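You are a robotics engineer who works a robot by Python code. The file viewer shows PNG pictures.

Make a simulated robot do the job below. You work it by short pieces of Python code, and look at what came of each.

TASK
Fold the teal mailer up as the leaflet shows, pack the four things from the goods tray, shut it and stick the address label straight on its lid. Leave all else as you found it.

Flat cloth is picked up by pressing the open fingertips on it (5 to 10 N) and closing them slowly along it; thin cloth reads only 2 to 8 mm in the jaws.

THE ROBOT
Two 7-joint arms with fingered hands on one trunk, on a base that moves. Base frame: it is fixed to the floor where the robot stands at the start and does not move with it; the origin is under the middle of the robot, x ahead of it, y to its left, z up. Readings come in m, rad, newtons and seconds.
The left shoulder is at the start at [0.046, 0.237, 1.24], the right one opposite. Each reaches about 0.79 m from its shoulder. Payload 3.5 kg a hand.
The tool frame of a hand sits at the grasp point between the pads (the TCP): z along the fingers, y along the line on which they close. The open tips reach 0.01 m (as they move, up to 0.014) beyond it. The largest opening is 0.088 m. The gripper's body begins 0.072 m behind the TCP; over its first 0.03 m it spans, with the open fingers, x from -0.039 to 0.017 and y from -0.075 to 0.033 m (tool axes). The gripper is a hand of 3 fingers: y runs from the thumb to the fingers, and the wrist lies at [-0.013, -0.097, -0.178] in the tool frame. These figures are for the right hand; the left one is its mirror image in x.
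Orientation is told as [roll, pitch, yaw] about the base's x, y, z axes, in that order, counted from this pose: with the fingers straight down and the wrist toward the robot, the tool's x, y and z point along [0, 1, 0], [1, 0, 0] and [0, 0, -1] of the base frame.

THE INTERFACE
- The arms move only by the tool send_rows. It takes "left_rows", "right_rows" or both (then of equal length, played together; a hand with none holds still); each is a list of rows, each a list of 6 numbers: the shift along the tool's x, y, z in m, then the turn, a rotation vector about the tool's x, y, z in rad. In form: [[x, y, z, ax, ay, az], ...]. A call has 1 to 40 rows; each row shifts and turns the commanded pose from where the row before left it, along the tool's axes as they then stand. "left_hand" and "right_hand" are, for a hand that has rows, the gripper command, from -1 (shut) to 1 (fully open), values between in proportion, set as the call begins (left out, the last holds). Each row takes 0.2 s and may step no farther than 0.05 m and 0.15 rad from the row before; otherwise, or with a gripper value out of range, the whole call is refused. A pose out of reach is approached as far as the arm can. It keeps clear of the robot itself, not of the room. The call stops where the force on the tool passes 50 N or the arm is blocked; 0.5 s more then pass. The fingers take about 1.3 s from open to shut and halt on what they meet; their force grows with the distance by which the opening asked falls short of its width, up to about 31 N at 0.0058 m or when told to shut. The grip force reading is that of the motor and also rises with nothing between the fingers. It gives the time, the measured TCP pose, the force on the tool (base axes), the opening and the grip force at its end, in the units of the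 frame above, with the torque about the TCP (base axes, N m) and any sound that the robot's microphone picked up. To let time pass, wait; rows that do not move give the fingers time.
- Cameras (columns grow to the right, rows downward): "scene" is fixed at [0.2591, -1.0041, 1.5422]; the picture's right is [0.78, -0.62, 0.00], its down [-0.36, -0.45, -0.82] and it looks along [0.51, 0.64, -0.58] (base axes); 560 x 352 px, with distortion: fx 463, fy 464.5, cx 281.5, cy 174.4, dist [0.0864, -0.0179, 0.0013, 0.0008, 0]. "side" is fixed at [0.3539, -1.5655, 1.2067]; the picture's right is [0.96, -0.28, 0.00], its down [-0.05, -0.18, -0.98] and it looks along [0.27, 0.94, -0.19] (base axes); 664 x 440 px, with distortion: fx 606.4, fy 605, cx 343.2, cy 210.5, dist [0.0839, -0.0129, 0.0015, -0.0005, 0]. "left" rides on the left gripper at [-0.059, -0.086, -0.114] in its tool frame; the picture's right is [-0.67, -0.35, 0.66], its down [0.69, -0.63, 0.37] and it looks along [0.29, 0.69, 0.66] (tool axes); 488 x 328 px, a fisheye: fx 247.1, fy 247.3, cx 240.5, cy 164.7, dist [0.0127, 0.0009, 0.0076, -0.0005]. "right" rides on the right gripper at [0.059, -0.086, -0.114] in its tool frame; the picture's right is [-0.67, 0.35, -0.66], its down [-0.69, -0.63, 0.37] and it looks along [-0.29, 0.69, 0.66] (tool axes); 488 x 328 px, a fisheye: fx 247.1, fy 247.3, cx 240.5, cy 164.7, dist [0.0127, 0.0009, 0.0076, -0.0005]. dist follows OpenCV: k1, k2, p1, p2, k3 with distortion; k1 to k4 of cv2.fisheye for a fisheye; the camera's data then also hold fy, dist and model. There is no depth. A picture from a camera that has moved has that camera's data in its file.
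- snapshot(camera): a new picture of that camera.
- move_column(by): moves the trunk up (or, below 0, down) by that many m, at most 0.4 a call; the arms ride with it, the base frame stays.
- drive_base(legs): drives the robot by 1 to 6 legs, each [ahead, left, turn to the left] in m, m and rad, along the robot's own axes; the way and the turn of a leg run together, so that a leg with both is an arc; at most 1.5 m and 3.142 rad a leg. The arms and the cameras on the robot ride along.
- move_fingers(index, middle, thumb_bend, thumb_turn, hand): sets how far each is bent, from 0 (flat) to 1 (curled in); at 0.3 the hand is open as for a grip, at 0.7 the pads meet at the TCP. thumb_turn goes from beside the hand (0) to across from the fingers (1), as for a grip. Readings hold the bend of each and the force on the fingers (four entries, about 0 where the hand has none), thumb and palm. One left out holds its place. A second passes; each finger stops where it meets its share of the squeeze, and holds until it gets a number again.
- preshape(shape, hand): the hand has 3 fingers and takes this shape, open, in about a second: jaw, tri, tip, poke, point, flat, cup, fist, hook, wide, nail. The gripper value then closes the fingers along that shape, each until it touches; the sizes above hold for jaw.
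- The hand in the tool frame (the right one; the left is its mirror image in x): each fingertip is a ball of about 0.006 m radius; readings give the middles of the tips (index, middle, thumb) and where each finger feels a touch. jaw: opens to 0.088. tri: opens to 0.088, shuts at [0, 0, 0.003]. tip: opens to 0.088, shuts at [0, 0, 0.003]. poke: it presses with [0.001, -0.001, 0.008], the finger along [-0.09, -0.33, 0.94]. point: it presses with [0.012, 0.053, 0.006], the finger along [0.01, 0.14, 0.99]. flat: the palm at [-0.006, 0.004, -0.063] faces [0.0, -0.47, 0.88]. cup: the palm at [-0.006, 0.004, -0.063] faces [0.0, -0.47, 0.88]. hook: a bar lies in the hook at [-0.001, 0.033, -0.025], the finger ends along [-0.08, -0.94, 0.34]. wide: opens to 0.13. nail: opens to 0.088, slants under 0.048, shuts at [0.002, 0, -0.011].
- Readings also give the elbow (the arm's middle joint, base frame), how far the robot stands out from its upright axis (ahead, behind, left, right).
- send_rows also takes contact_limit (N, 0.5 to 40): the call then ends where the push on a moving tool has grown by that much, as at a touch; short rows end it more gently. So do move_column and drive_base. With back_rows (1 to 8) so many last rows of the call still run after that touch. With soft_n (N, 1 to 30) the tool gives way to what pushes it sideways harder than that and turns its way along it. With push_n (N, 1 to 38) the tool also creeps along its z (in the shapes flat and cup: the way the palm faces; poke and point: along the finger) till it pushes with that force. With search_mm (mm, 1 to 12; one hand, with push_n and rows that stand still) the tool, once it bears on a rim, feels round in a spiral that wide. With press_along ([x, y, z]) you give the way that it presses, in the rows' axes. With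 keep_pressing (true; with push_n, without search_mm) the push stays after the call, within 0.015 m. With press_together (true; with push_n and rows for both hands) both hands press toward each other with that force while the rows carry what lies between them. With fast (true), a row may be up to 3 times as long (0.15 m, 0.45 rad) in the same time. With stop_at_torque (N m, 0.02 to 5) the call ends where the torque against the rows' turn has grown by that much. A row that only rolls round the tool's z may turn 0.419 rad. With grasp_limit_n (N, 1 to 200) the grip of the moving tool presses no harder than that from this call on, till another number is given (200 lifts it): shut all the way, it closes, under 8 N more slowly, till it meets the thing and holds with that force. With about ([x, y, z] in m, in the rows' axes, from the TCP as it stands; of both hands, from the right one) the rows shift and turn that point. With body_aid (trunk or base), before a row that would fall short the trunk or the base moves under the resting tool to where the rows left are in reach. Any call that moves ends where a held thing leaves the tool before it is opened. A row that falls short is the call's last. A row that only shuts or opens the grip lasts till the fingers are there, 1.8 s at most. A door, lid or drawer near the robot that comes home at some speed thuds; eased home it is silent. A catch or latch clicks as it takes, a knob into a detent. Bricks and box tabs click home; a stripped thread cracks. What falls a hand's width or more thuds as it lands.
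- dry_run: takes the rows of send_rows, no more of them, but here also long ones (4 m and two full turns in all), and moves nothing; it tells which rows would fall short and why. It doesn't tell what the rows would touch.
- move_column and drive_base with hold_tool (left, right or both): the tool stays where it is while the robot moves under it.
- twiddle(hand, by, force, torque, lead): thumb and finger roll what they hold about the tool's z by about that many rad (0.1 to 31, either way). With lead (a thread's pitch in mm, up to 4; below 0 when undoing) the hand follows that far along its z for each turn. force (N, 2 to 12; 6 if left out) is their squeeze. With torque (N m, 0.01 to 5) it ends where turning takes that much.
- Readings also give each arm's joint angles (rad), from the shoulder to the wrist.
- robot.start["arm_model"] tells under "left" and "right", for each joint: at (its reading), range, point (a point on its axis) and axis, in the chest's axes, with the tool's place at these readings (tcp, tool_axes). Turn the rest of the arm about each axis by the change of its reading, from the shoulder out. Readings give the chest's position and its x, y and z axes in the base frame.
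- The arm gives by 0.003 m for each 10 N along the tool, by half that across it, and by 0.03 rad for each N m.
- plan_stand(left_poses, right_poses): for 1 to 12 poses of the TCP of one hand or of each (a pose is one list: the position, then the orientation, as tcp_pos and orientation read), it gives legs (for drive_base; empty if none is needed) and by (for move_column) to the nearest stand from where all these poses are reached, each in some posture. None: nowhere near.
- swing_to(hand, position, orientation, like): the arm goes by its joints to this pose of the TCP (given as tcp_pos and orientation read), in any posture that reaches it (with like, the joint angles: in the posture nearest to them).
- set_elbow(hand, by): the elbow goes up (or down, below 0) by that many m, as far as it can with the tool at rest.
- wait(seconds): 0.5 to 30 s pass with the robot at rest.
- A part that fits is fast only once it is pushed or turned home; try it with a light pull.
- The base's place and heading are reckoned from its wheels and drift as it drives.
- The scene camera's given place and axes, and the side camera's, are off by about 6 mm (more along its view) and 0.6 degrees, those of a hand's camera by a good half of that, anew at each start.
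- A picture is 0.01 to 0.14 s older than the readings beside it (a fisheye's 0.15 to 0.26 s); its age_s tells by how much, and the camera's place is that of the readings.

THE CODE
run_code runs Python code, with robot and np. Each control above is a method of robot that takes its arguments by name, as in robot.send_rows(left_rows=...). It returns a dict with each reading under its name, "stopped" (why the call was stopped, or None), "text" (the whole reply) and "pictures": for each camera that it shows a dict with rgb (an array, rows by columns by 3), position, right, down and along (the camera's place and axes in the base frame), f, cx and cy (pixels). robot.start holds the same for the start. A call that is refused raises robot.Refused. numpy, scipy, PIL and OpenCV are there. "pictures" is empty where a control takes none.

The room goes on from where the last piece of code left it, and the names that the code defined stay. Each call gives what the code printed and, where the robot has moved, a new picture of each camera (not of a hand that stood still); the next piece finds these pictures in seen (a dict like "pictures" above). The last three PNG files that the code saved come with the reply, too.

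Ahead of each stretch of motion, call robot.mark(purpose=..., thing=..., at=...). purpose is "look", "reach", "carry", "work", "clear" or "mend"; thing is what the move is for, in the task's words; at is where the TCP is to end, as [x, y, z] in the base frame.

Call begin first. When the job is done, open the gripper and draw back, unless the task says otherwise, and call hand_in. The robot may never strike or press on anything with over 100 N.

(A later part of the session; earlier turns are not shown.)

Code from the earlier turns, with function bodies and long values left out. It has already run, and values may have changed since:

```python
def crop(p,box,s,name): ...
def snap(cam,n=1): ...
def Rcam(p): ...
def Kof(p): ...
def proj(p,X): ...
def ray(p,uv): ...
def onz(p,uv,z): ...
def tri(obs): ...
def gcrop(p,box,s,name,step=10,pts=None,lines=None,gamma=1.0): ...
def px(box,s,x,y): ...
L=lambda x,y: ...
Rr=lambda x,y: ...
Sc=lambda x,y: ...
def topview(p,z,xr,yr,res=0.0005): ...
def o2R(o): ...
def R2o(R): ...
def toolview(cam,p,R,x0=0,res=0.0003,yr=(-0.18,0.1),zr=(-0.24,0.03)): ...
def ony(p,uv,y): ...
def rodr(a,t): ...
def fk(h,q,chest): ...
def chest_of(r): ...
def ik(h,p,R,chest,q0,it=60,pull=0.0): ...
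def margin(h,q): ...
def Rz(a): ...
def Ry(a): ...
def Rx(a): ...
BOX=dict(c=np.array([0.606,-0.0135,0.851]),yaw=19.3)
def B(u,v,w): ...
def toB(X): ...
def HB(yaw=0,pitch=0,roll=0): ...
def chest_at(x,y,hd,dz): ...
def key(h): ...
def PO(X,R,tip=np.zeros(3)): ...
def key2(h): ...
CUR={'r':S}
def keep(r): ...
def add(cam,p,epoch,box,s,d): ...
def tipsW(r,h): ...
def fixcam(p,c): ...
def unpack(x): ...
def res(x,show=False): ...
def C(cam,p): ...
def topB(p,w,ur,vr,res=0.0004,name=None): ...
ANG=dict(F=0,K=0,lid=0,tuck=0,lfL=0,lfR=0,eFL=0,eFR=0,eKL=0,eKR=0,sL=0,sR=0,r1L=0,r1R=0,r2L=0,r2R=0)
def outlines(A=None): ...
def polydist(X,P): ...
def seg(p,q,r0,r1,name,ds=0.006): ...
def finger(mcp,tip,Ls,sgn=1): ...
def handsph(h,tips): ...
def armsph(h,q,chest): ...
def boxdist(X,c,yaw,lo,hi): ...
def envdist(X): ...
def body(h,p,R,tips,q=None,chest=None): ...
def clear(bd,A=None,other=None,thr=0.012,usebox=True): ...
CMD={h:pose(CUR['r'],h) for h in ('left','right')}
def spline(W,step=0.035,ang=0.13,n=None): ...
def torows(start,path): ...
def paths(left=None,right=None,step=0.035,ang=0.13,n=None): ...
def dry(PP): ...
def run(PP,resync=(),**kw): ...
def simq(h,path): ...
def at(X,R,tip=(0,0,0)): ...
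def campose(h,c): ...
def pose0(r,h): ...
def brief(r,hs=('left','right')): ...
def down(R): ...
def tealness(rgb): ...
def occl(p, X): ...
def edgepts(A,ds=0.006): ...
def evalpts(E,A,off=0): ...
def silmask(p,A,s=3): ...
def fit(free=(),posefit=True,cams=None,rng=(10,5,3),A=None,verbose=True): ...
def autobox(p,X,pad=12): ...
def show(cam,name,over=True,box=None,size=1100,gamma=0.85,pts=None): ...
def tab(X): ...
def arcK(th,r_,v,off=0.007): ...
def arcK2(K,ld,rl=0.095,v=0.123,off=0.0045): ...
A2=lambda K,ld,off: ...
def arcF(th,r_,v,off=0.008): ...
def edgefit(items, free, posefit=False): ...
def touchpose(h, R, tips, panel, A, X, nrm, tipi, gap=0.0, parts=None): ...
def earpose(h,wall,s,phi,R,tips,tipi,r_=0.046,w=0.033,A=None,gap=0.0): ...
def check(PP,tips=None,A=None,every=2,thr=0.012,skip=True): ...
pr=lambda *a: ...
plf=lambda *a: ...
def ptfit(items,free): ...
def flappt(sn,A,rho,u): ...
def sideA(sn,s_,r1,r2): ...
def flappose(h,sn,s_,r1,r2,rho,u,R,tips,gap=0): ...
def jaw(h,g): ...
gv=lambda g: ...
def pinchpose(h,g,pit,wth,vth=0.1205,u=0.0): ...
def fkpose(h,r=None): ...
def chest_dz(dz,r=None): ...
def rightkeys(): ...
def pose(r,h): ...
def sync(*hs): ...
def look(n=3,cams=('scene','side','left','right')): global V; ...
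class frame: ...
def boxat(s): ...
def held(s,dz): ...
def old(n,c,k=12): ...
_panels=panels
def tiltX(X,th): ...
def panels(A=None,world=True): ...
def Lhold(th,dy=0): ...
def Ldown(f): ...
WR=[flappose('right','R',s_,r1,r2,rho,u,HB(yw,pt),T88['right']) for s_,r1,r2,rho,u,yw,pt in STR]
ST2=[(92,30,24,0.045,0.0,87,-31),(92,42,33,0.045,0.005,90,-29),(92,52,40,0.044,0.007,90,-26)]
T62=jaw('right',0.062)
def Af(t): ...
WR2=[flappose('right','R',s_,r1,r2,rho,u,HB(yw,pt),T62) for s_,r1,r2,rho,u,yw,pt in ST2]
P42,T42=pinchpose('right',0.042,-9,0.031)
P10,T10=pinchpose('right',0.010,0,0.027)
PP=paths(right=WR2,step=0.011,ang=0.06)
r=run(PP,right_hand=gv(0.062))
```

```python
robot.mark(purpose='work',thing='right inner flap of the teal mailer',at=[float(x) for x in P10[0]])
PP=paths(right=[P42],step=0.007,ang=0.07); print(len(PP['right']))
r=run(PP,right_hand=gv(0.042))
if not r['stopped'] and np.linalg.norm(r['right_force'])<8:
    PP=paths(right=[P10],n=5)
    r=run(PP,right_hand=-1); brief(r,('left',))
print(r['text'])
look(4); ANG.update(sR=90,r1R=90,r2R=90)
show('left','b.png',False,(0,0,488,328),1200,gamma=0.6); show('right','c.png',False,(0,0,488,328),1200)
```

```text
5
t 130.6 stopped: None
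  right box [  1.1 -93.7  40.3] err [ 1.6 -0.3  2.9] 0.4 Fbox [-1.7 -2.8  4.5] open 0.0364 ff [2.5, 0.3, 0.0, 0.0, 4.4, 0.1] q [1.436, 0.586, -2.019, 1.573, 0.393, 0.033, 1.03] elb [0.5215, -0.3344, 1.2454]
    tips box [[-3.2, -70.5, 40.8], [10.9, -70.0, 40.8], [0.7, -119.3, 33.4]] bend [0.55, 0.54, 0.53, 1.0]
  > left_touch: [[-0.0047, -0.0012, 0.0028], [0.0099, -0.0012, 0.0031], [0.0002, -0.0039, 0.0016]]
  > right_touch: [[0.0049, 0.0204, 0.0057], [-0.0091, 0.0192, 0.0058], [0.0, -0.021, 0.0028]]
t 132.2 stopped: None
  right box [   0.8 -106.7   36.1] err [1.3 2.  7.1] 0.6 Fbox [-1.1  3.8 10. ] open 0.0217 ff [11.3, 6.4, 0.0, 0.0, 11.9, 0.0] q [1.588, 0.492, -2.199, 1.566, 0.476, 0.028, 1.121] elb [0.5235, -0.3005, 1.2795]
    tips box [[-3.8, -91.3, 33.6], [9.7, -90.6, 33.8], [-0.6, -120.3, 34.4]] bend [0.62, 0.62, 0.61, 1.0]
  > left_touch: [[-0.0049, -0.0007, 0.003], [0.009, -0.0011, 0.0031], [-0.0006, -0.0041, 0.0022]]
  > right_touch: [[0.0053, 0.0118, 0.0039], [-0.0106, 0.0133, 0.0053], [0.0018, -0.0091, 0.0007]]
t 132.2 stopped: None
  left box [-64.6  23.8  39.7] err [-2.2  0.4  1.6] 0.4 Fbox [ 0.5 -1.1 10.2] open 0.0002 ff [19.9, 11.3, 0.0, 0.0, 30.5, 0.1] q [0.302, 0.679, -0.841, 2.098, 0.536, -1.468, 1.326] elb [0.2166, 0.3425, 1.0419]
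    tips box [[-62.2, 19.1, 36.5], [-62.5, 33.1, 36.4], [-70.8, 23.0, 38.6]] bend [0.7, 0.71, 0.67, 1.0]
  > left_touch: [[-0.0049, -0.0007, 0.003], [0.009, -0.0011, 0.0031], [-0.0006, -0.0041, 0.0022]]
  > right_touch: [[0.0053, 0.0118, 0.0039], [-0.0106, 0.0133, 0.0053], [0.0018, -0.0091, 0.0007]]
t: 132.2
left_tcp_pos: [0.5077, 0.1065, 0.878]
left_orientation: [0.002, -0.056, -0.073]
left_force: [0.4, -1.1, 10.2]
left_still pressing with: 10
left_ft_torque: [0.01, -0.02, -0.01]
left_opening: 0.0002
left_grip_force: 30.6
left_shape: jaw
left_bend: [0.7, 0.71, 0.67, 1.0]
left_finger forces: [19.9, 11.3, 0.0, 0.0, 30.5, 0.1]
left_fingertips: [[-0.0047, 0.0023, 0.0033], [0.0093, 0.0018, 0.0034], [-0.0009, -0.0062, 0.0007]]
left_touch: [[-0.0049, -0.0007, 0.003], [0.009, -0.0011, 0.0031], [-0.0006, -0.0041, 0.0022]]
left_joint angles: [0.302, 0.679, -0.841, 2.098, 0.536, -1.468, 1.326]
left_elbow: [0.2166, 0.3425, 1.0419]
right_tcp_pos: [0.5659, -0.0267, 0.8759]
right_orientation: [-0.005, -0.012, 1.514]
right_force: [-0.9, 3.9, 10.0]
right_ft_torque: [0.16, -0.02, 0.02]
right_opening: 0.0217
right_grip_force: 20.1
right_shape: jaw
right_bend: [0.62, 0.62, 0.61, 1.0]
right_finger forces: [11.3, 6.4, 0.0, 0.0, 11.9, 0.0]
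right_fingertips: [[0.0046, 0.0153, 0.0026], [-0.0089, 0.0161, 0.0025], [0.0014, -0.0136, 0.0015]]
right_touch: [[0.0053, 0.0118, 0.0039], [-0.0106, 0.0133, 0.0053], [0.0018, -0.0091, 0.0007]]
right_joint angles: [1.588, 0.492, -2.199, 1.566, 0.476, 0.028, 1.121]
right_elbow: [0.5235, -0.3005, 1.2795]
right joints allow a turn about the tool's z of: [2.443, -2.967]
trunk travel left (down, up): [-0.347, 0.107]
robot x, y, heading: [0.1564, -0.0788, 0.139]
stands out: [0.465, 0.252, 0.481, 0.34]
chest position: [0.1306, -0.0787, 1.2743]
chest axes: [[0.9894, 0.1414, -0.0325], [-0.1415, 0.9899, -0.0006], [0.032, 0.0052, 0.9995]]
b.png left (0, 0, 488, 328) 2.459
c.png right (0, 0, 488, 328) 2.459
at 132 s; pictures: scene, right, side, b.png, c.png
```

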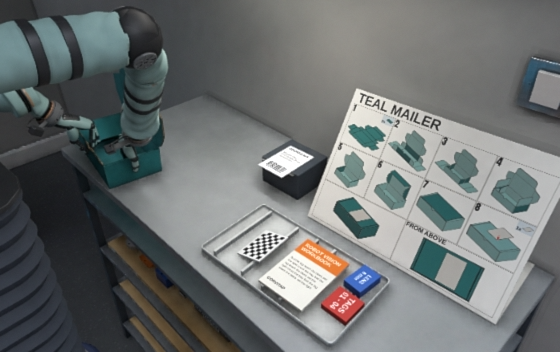

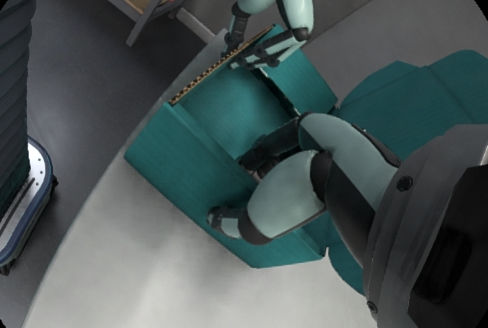

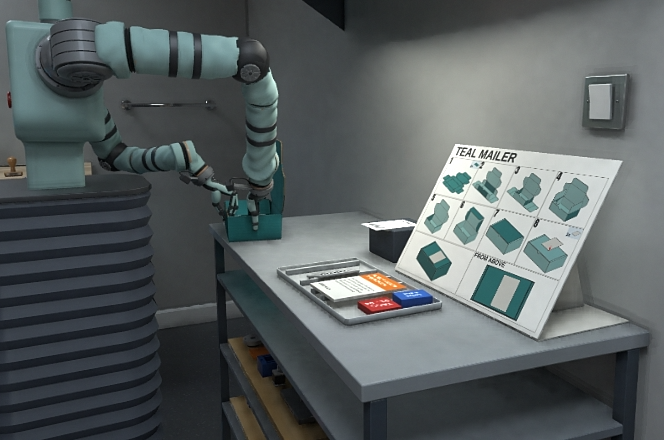

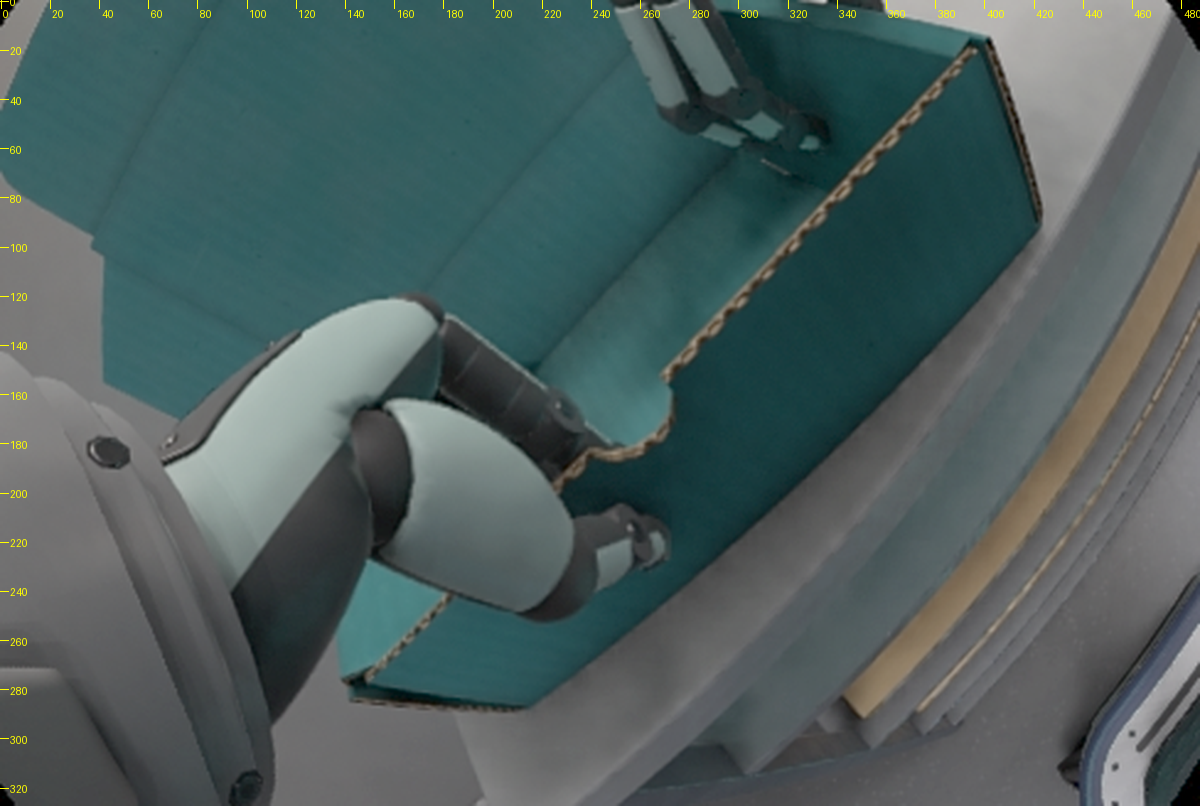

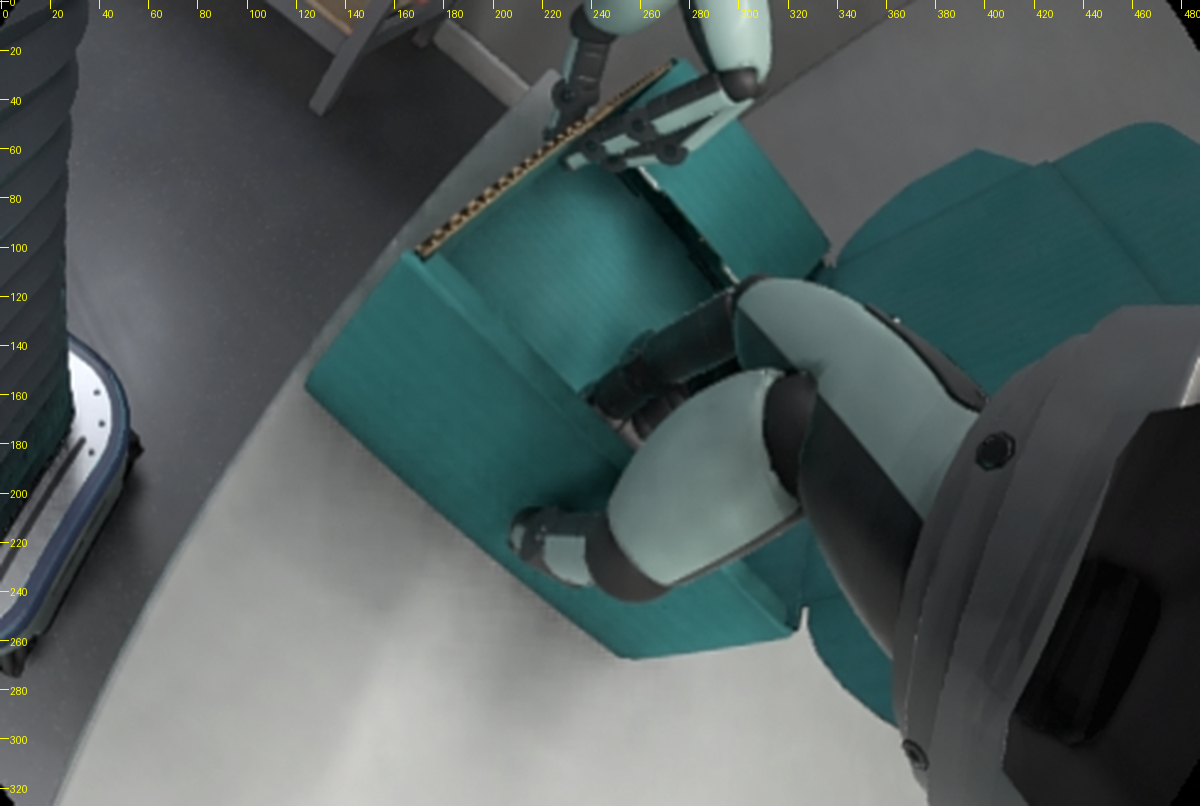

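```python
s=robot.snapshot(camera='left'); print(s['text'])
look(6)
gcrop(V['left'],(240,0,420,110),7,'a.png',10,gamma=0.55)
show('left','b.png',True,(240,0,420,110),1200,gamma=0.55)
```

```text
taken
b.png left (240, 0, 420, 110) 6.667
at 132 s; pictures: a.png, b.png
```

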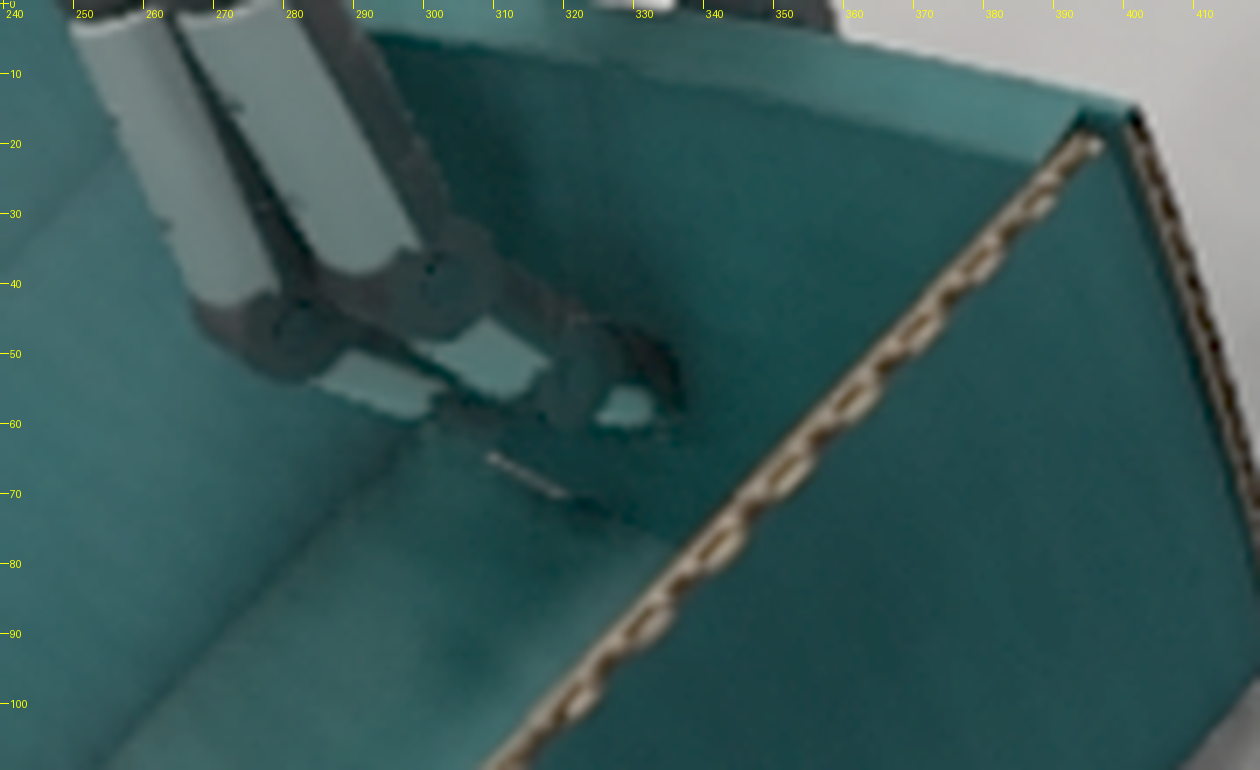

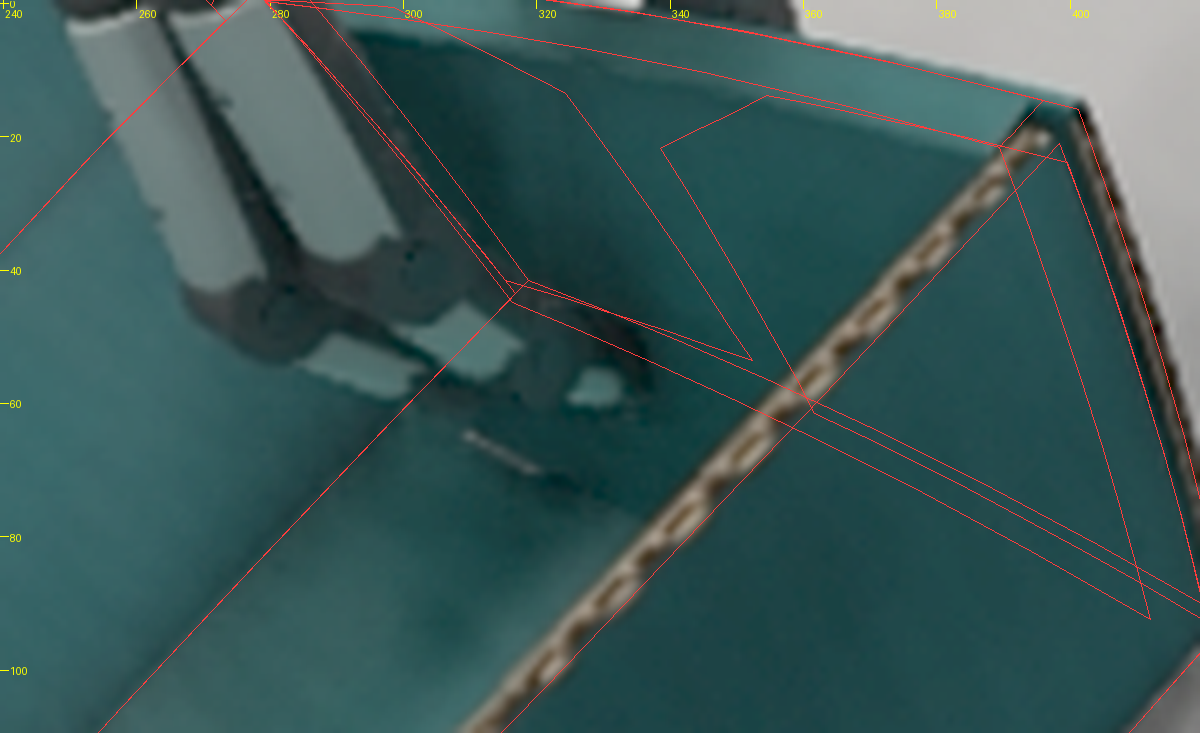

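```python
p,R=CMD['right']; Pn=(p+np.array([0,0,0.008]),R)
robot.mark(purpose='work',thing='right inner flap of the teal mailer',at=[float(x) for x in Pn[0]])
PP=paths(right=[Pn],n=4); PP['right']+= [Pn]*2
r=run(PP); brief(r,('left',)); print([l for l in r['text'].split('\n') if not l.startswith(('left','right'))])
look(5)
gcrop(V['left'],(240,0,420,110),7,'a.png',10,gamma=0.55)
show('right','c.png',False,(0,0,488,328),1200)
```

```text
t 134.6 stopped: None
  right box [   2.4 -108.8   40.4] err [ 2.9 -0.1  3.4] 0.5 Fbox [ 1.4 -0.5  0.7] open 0.0103 ff [15.1, 7.4, 0.0, 0.0, 23.6, 0.1] q [1.606, 0.501, -2.204, 1.585, 0.482, 0.026, 1.124] elb [0.5271, -0.3035, 1.2878]
    tips box [[-1.0, -100.4, 39.5], [12.6, -100.7, 39.2], [2.8, -116.2, 39.1]] bend [0.7, 0.7, 0.65, 1.0]
  > left_touch: [[-0.0051, -0.0011, 0.0028], [0.0088, -0.0017, 0.0022], [0.0001, -0.0044, 0.002]]
  > right_touch: [[0.0042, 0.0055, 0.0012], [-0.0099, 0.0049, 0.0007], [0.0004, -0.0055, 0.0014]]
t 134.6 stopped: None
  left box [-63.4  24.3  38.6] err [-0.9  0.9  0.6] 0.4 Fbox [-0.5 -0.1 11.1] open 0.0002 ff [19.8, 11.0, 0.1, 0.0, 31.4, 0.0] q [0.3, 0.681, -0.84, 2.101, 0.534, -1.47, 1.326] elb [0.2123, 0.3457, 1.0386]
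    tips box [[-61.0, 19.5, 35.4], [-61.3, 33.5, 35.4], [-70.8, 24.1, 36.2]] bend [0.71, 0.71, 0.67, 1.0]
  > left_touch: [[-0.0051, -0.0011, 0.0028], [0.0088, -0.0017, 0.0022], [0.0001, -0.0044, 0.002]]
  > right_touch: [[0.0042, 0.0055, 0.0012], [-0.0099, 0.0049, 0.0007], [0.0004, -0.0055, 0.0014]]
['t: 134.6', 'trunk travel left (down, up): [-0.347, 0.107]', 'robot x, y, heading: [0.1564, -0.0789, 0.139]', 'stands out: [0.465, 0.252, 0.481, 0.341]', 'chest position: [0.1326, -0.0795, 1.2732]', 'chest axes: [[0.9894, 0.1413, -0.0334], [-0.1414, 0.99, -0.0001], [0.033, 0.0048, 0.9994]]']
c.png right (0, 0, 488, 328) 2.459
at 135 s; pictures: scene, right, side, a.png, c.png
```

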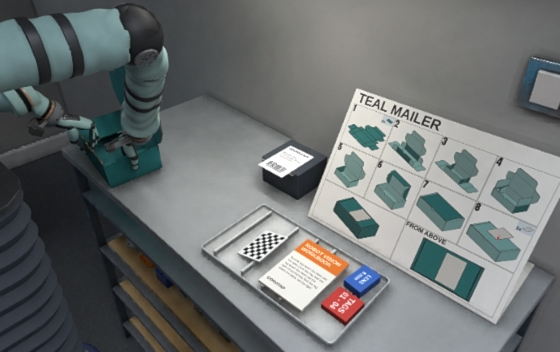

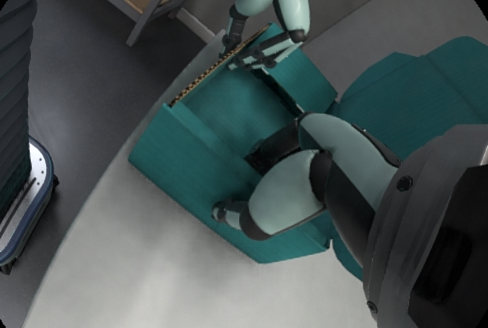

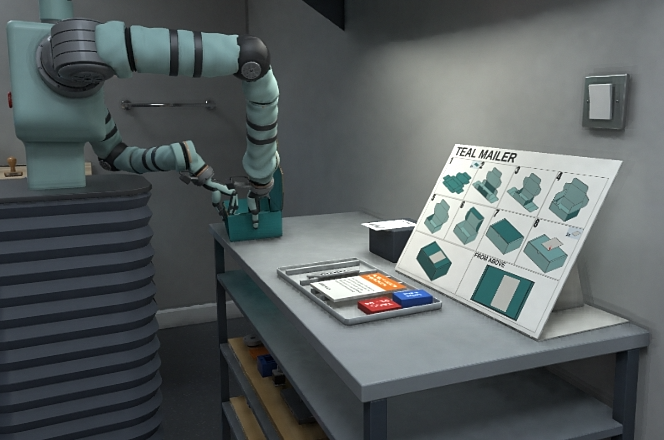

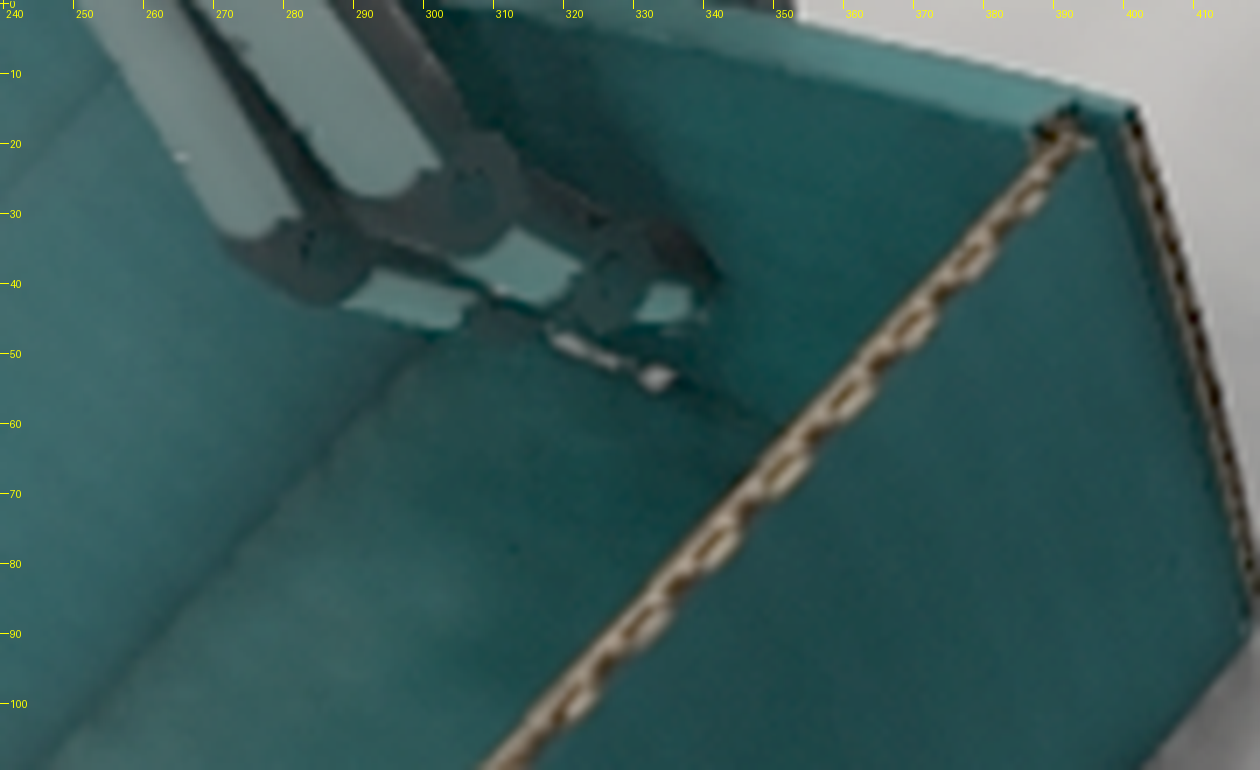

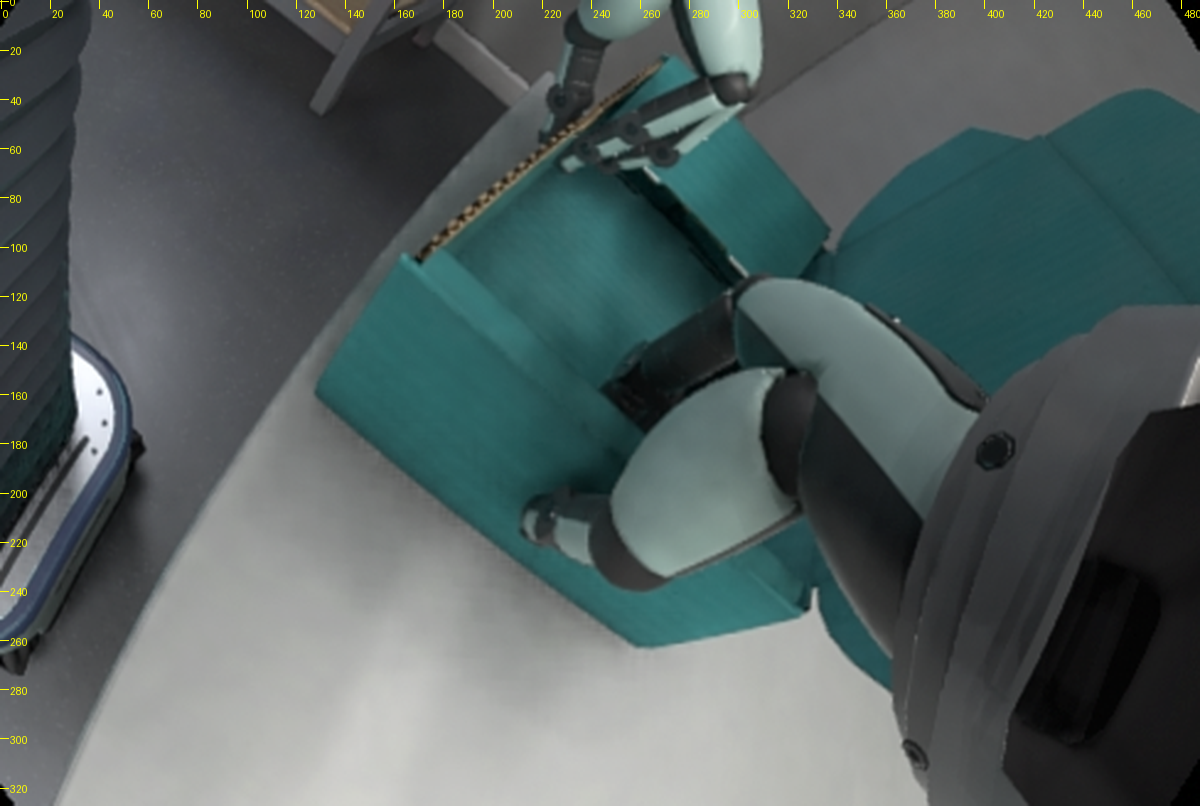

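```python
def panels(A=None,world=True):
    AA={**ANG,**(A or {})}; out={k:tiltX(v,AA.get('tilt',0))@Rx(AA.get('roll',0)).T+np.array([0,0,AA.get('dz',0)*1e-3]) for k,v in _panels(A,False).items()}
    if world: out={k:v@Rz(BOX['yaw']).T+BOX['c'] for k,v in out.items()}
    return out
ANG.update(roll=0,dz=0,tilt=0,r1R=80,r2R=96); c_s,y_s,A_s=BOX['c'].copy(),BOX['yaw'],dict(ANG)
look(6); fit(('tilt','roll','dz','K','sR'),rng=(8,5,3))
def slots(s):
    AA=ANG; L=[]
    for g in (-1,1):
        P=np.array([[g*.021,s*.103,.003],[g*.049,s*.103,.003],[g*.049,s*.109,.003],[g*.021,s*.109,.003],[g*.021,s*.103,.003]])
        L.append((tiltX(P,AA['tilt'])@Rx(AA['roll']).T+[0,0,AA['dz']*1e-3])@Rz(BOX['yaw']).T+BOX['c'])
    return L
gcrop(V['left'],(290,25,370,75),14,'a.png',10,gamma=0.5,lines=slots(-1)); gcrop(V['left'],(290,25,370,75),14,'b.png',10,gamma=0.5)
show('side','c.png',True,(205,125,310,255),900)
```

```text
fit [0.5715 0.0801 0.8407] -1.89 {'tilt': (np.float64(-2.9), np.float64(0.3)), 'roll': (np.float64(1.1), np.float64(0.1)), 'dz': (np.float64(8.9), np.float64(0.4)), 'K': (np.float64(85.8), np.float64(0.3)), 'sR': (np.float64(93.2), np.float64(0.7))} n [('scene', 193), ('side', 205), ('left', 95), ('right', 179)] rms 0.58
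c.png side (205, 125, 310, 255) 6.923
at 135 s; pictures: a.png, b.png, c.png
```

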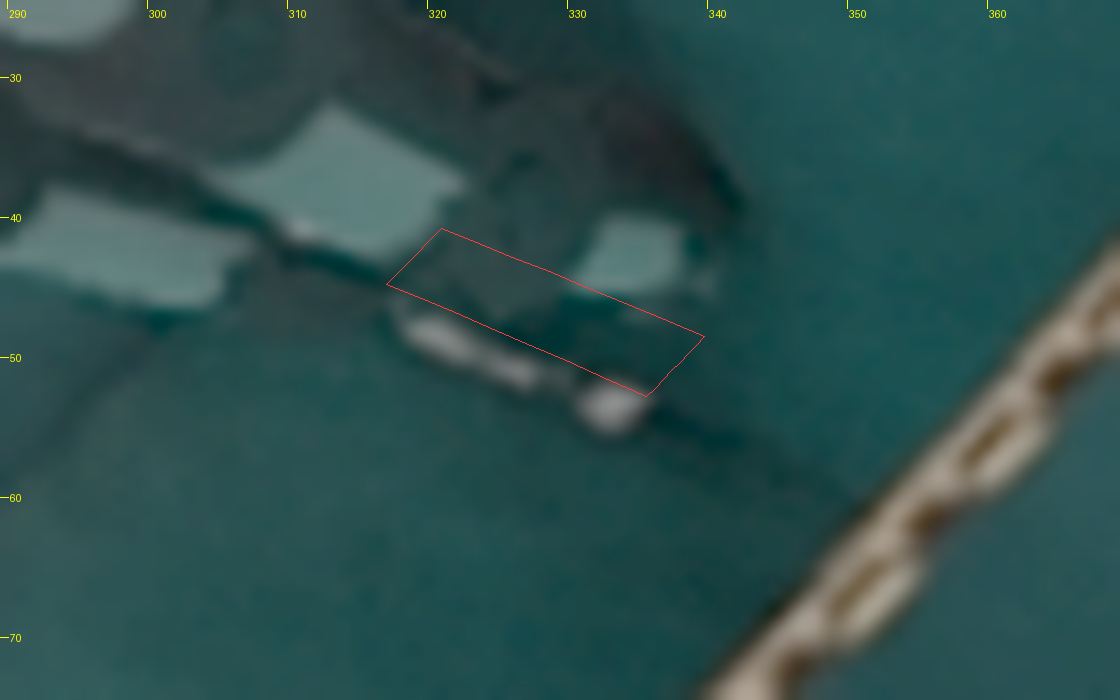

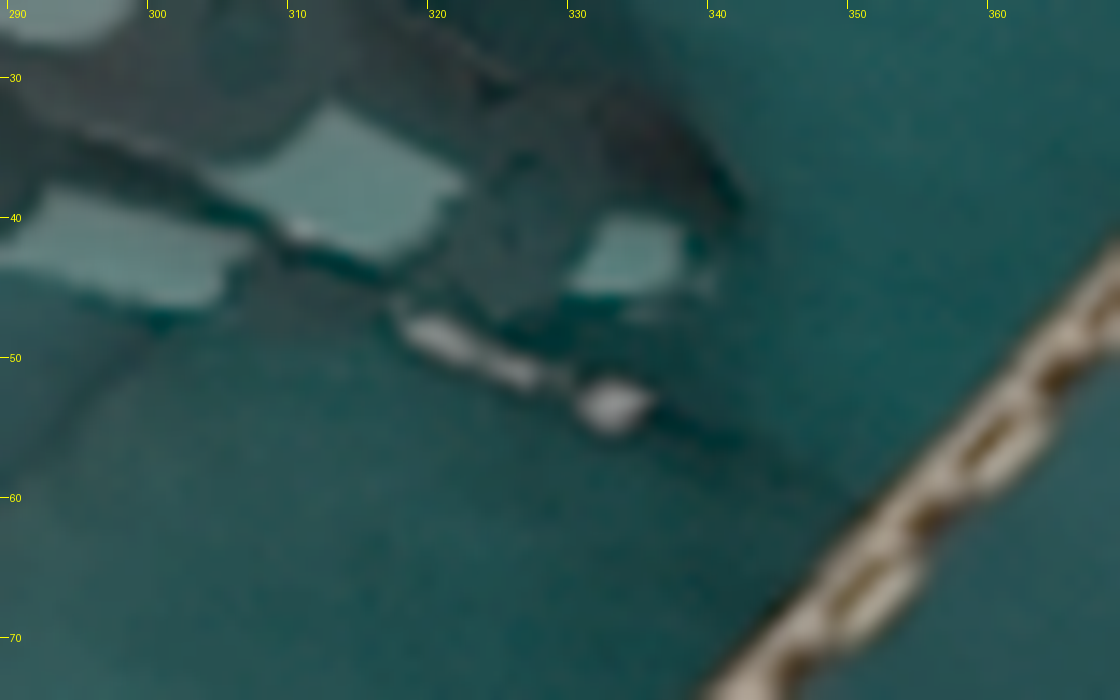

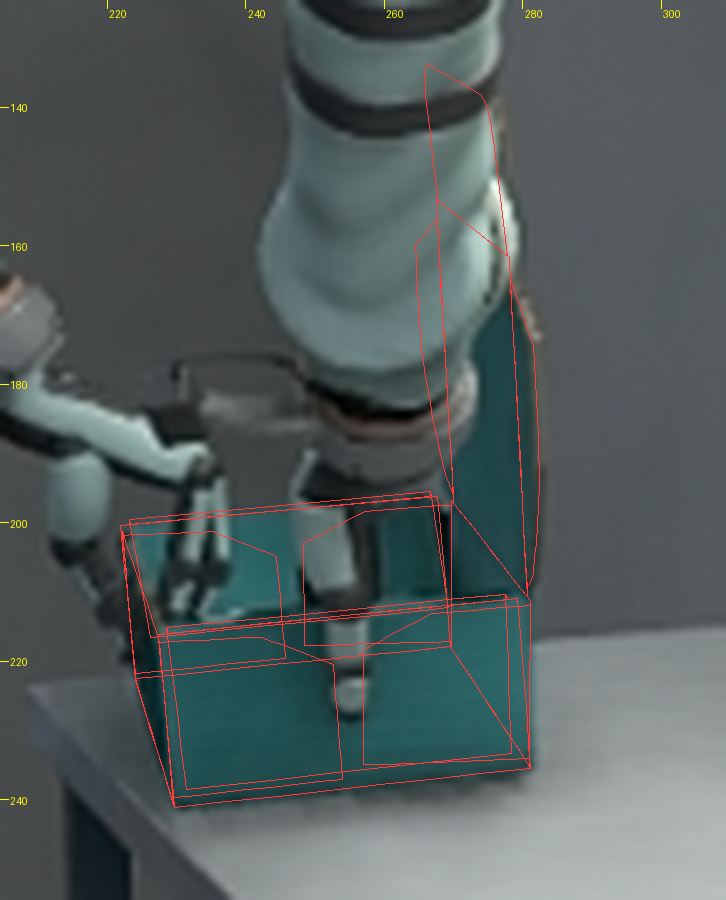

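```python
BOX['c'],BOX['yaw']=c_s,y_s; ANG.update(A_s)
p,R=CMD['right']; Pn=(p+np.array([-0.001,0,-0.006]),R)
robot.mark(purpose='work',thing='right inner flap tabs into their slots',at=[float(x) for x in Pn[0]])
PP=paths(right=[Pn],n=3); PP['right']+= [Pn]*2
r=run(PP,resync=('right',),push_n=10); brief(r,('left',)); print([l for l in r['text'].split('\n') if not l.startswith(('left','right'))])
look(6); fit(('tilt','roll','dz','K','sR'),rng=(8,5,3))
gcrop(V['left'],(290,25,370,75),14,'a.png',10,gamma=0.5,lines=slots(-1)); gcrop(V['left'],(240,0,420,110),7,'b.png',10,gamma=0.55)
```

```text
t 135.9 stopped: None
  right box [   3.  -109.3   35.2] err [0. 0. 0.] 0.0 Fbox [ 4.6 -3.6  9.5] open 0.0102 ff [16.3, 8.7, 0.0, 0.0, 28.5, 0.0] q [1.592, 0.494, -2.203, 1.569, 0.48, 0.026, 1.119] elb [0.5255, -0.2975, 1.2826]
    tips box [[-1.6, -102.4, 34.3], [13.3, -101.2, 34.0], [4.0, -117.2, 34.4]] bend [0.71, 0.7, 0.65, 1.0]
  > left_touch: [[-0.0046, -0.0012, 0.0032], [0.0097, -0.0021, 0.003], [-0.0001, -0.0051, 0.0021]]
  > right_touch: [[0.0039, 0.004, 0.001], [-0.0102, 0.0046, 0.0011], [0.0006, -0.0049, 0.001]]
t 135.9 stopped: None
  left box [-63.1  24.1  38.6] err [-0.6  0.7  0.6] 0.3 Fbox [ 1.   1.5 10.1] open 0.0002 ff [21.5, 11.6, 0.0, 0.0, 32.2, 0.0] q [0.302, 0.681, -0.84, 2.098, 0.536, -1.468, 1.325] elb [0.2126, 0.3434, 1.0387]
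    tips box [[-61.7, 18.3, 35.9], [-60.9, 33.4, 35.3], [-70.5, 23.9, 36.2]] bend [0.71, 0.71, 0.67, 1.0]
  > left_touch: [[-0.0046, -0.0012, 0.0032], [0.0097, -0.0021, 0.003], [-0.0001, -0.0051, 0.0021]]
  > right_touch: [[0.0039, 0.004, 0.001], [-0.0102, 0.0046, 0.0011], [0.0006, -0.0049, 0.001]]
['t: 135.9', 'trunk travel left (down, up): [-0.347, 0.107]', 'robot x, y, heading: [0.1564, -0.0789, 0.139]', 'stands out: [0.465, 0.252, 0.481, 0.341]', 'chest position: [0.1321, -0.08, 1.2732]', 'chest axes: [[0.9894, 0.1413, -0.0329], [-0.1414, 0.99, 0.0003], [0.0326, 0.0044, 0.9995]]']
fit [0.5709 0.0792 0.8407] -2.34 {'tilt': (np.float64(0.1), np.float64(0.2)), 'roll': (np.float64(1.0), np.float64(0.1)), 'dz': (np.float64(1.9), np.float64(0.3)), 'K': (np.float64(85.7), np.float64(0.2)), 'sR': (np.float64(93.7), np.float64(0.6))} n [('scene', 188), ('side', 240), ('left', 100), ('right', 184)] rms 0.57
at 136 s; pictures: scene, right, side, a.png, b.png
```

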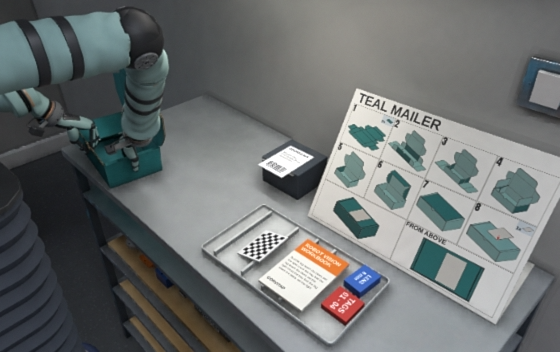

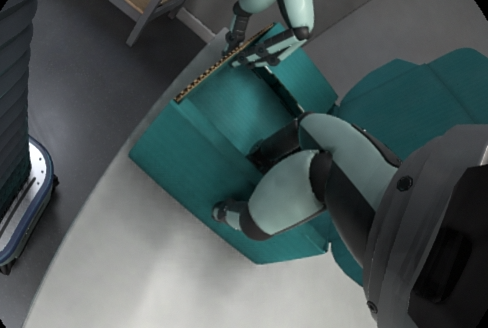

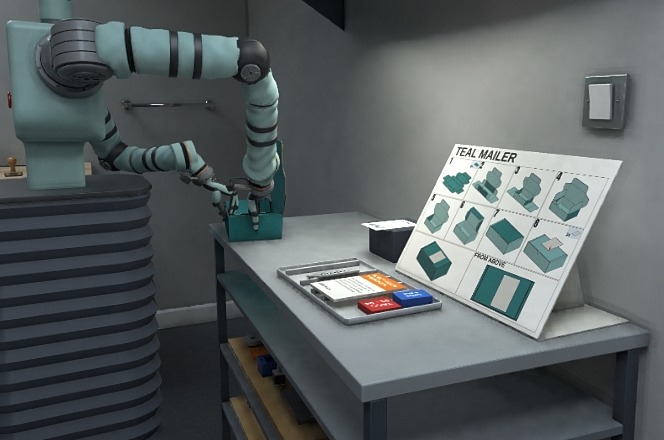

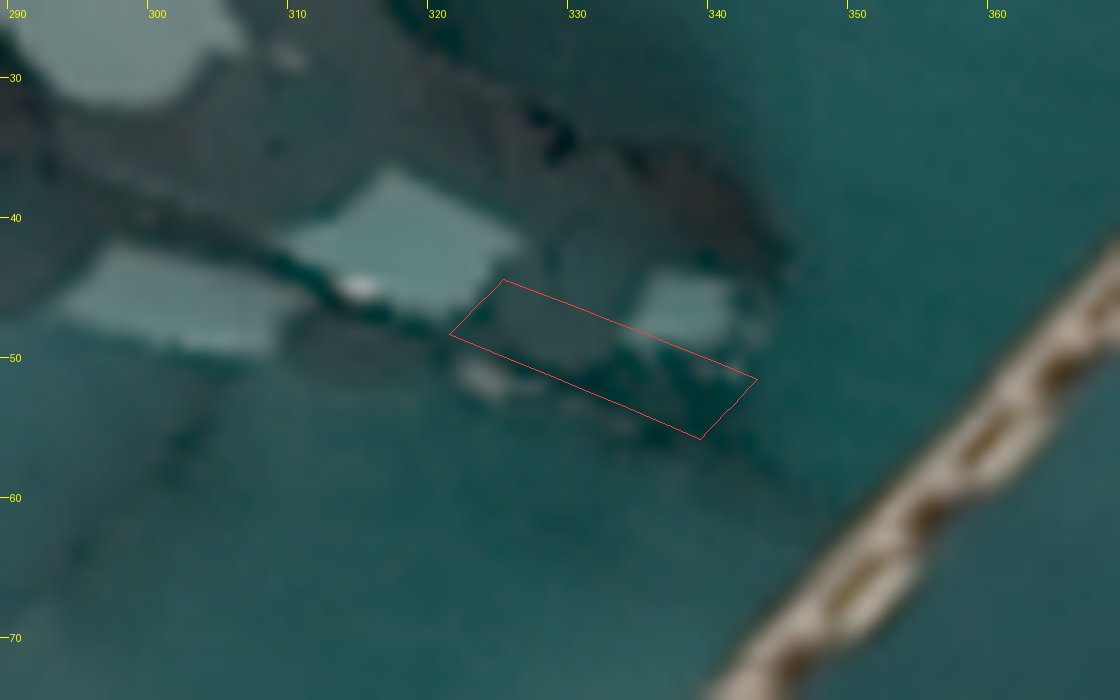

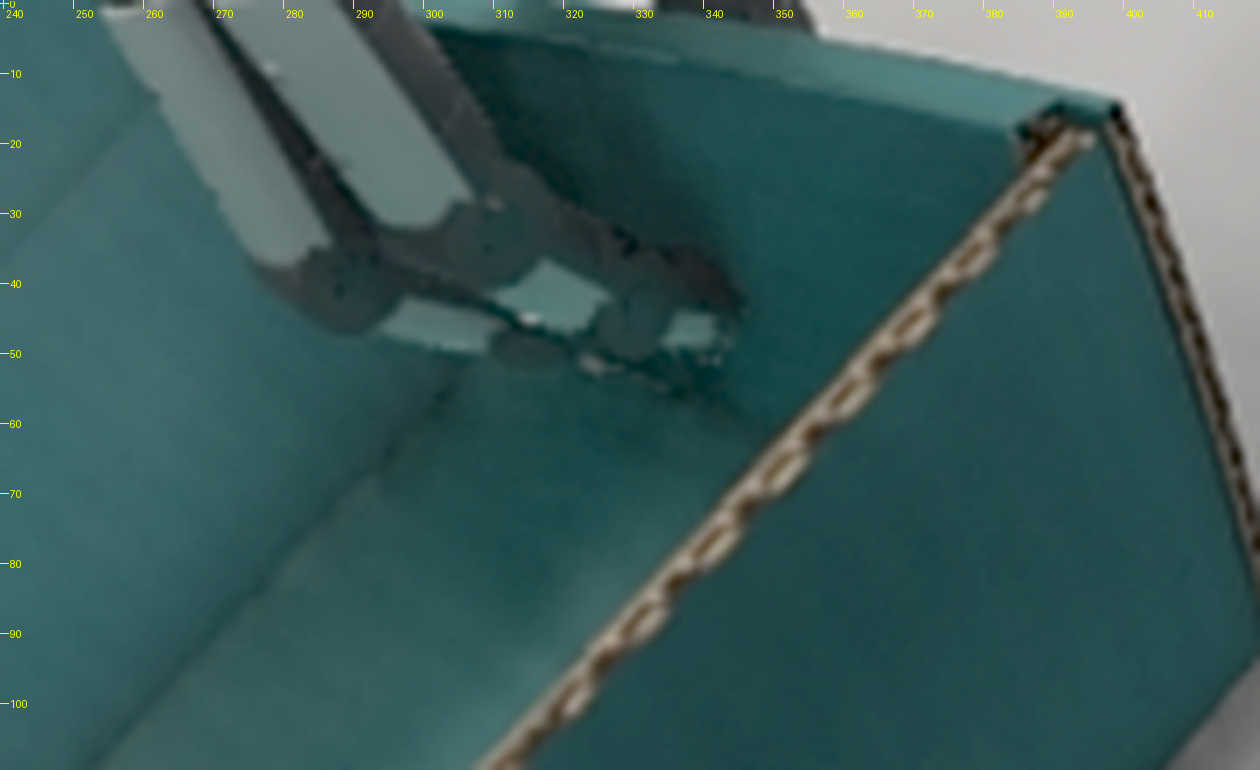

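```python
ANG.update(tilt=0,roll=0,dz=0,sR=92,r1R=82,r2R=96)
p,R=pose(CUR['r'],'right'); print(robot.dry_run(right_rows=[[0]*6])['text'], tipsW(CUR['r'],'right').round(4))
robot.mark(purpose='work',thing='press the right rolled wall home',at=[float(x) for x in B(0.002,-0.1075,0.076)])
r=keep(robot.send_rows(right_rows=[[0,0,-0.001,0,0,0],[0,0,-0.001,0,0,0]],right_hand=gv(0.022))); sync('right'); brief(r,('right',))
look(5); gcrop(V['left'],(240,0,420,110),7,'b.png',10,gamma=0.55)
```

```text
every row is in reach
right fingertips at the last pose, as now bent (base frame): [[0.562, -0.022, 0.87], [0.576, -0.022, 0.87], [0.566, -0.037, 0.87]] [[ 0.5634 -0.0219  0.875 ]
 [ 0.5784 -0.0216  0.8747]
 [ 0.5682 -0.037   0.8751]]
t 137.4 stopped: None
  right box [  -0.4 -108.4   32.8] err [0. 0. 0.] 0.0 Fbox [ 0.6 -0.2  0.2] open 0.0215 ff [0.0, 0.0, 0.1, 0.0, 0.1, 0.1] q [1.585, 0.494, -2.201, 1.569, 0.476, 0.026, 1.115] elb [0.5249, -0.3005, 1.2789]
    tips box [[-4.9, -92.4, 29.8], [8.8, -92.3, 29.5], [0.6, -125.0, 31.2]] bend [0.61, 0.61, 0.6, 1.0]
  > left_touch: [[-0.0046, -0.0017, 0.0032], [0.0091, -0.0027, 0.003], [-0.0013, -0.0042, 0.0014]]
  > heard: click, click
at 137 s; pictures: scene, right, side, b.png
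```

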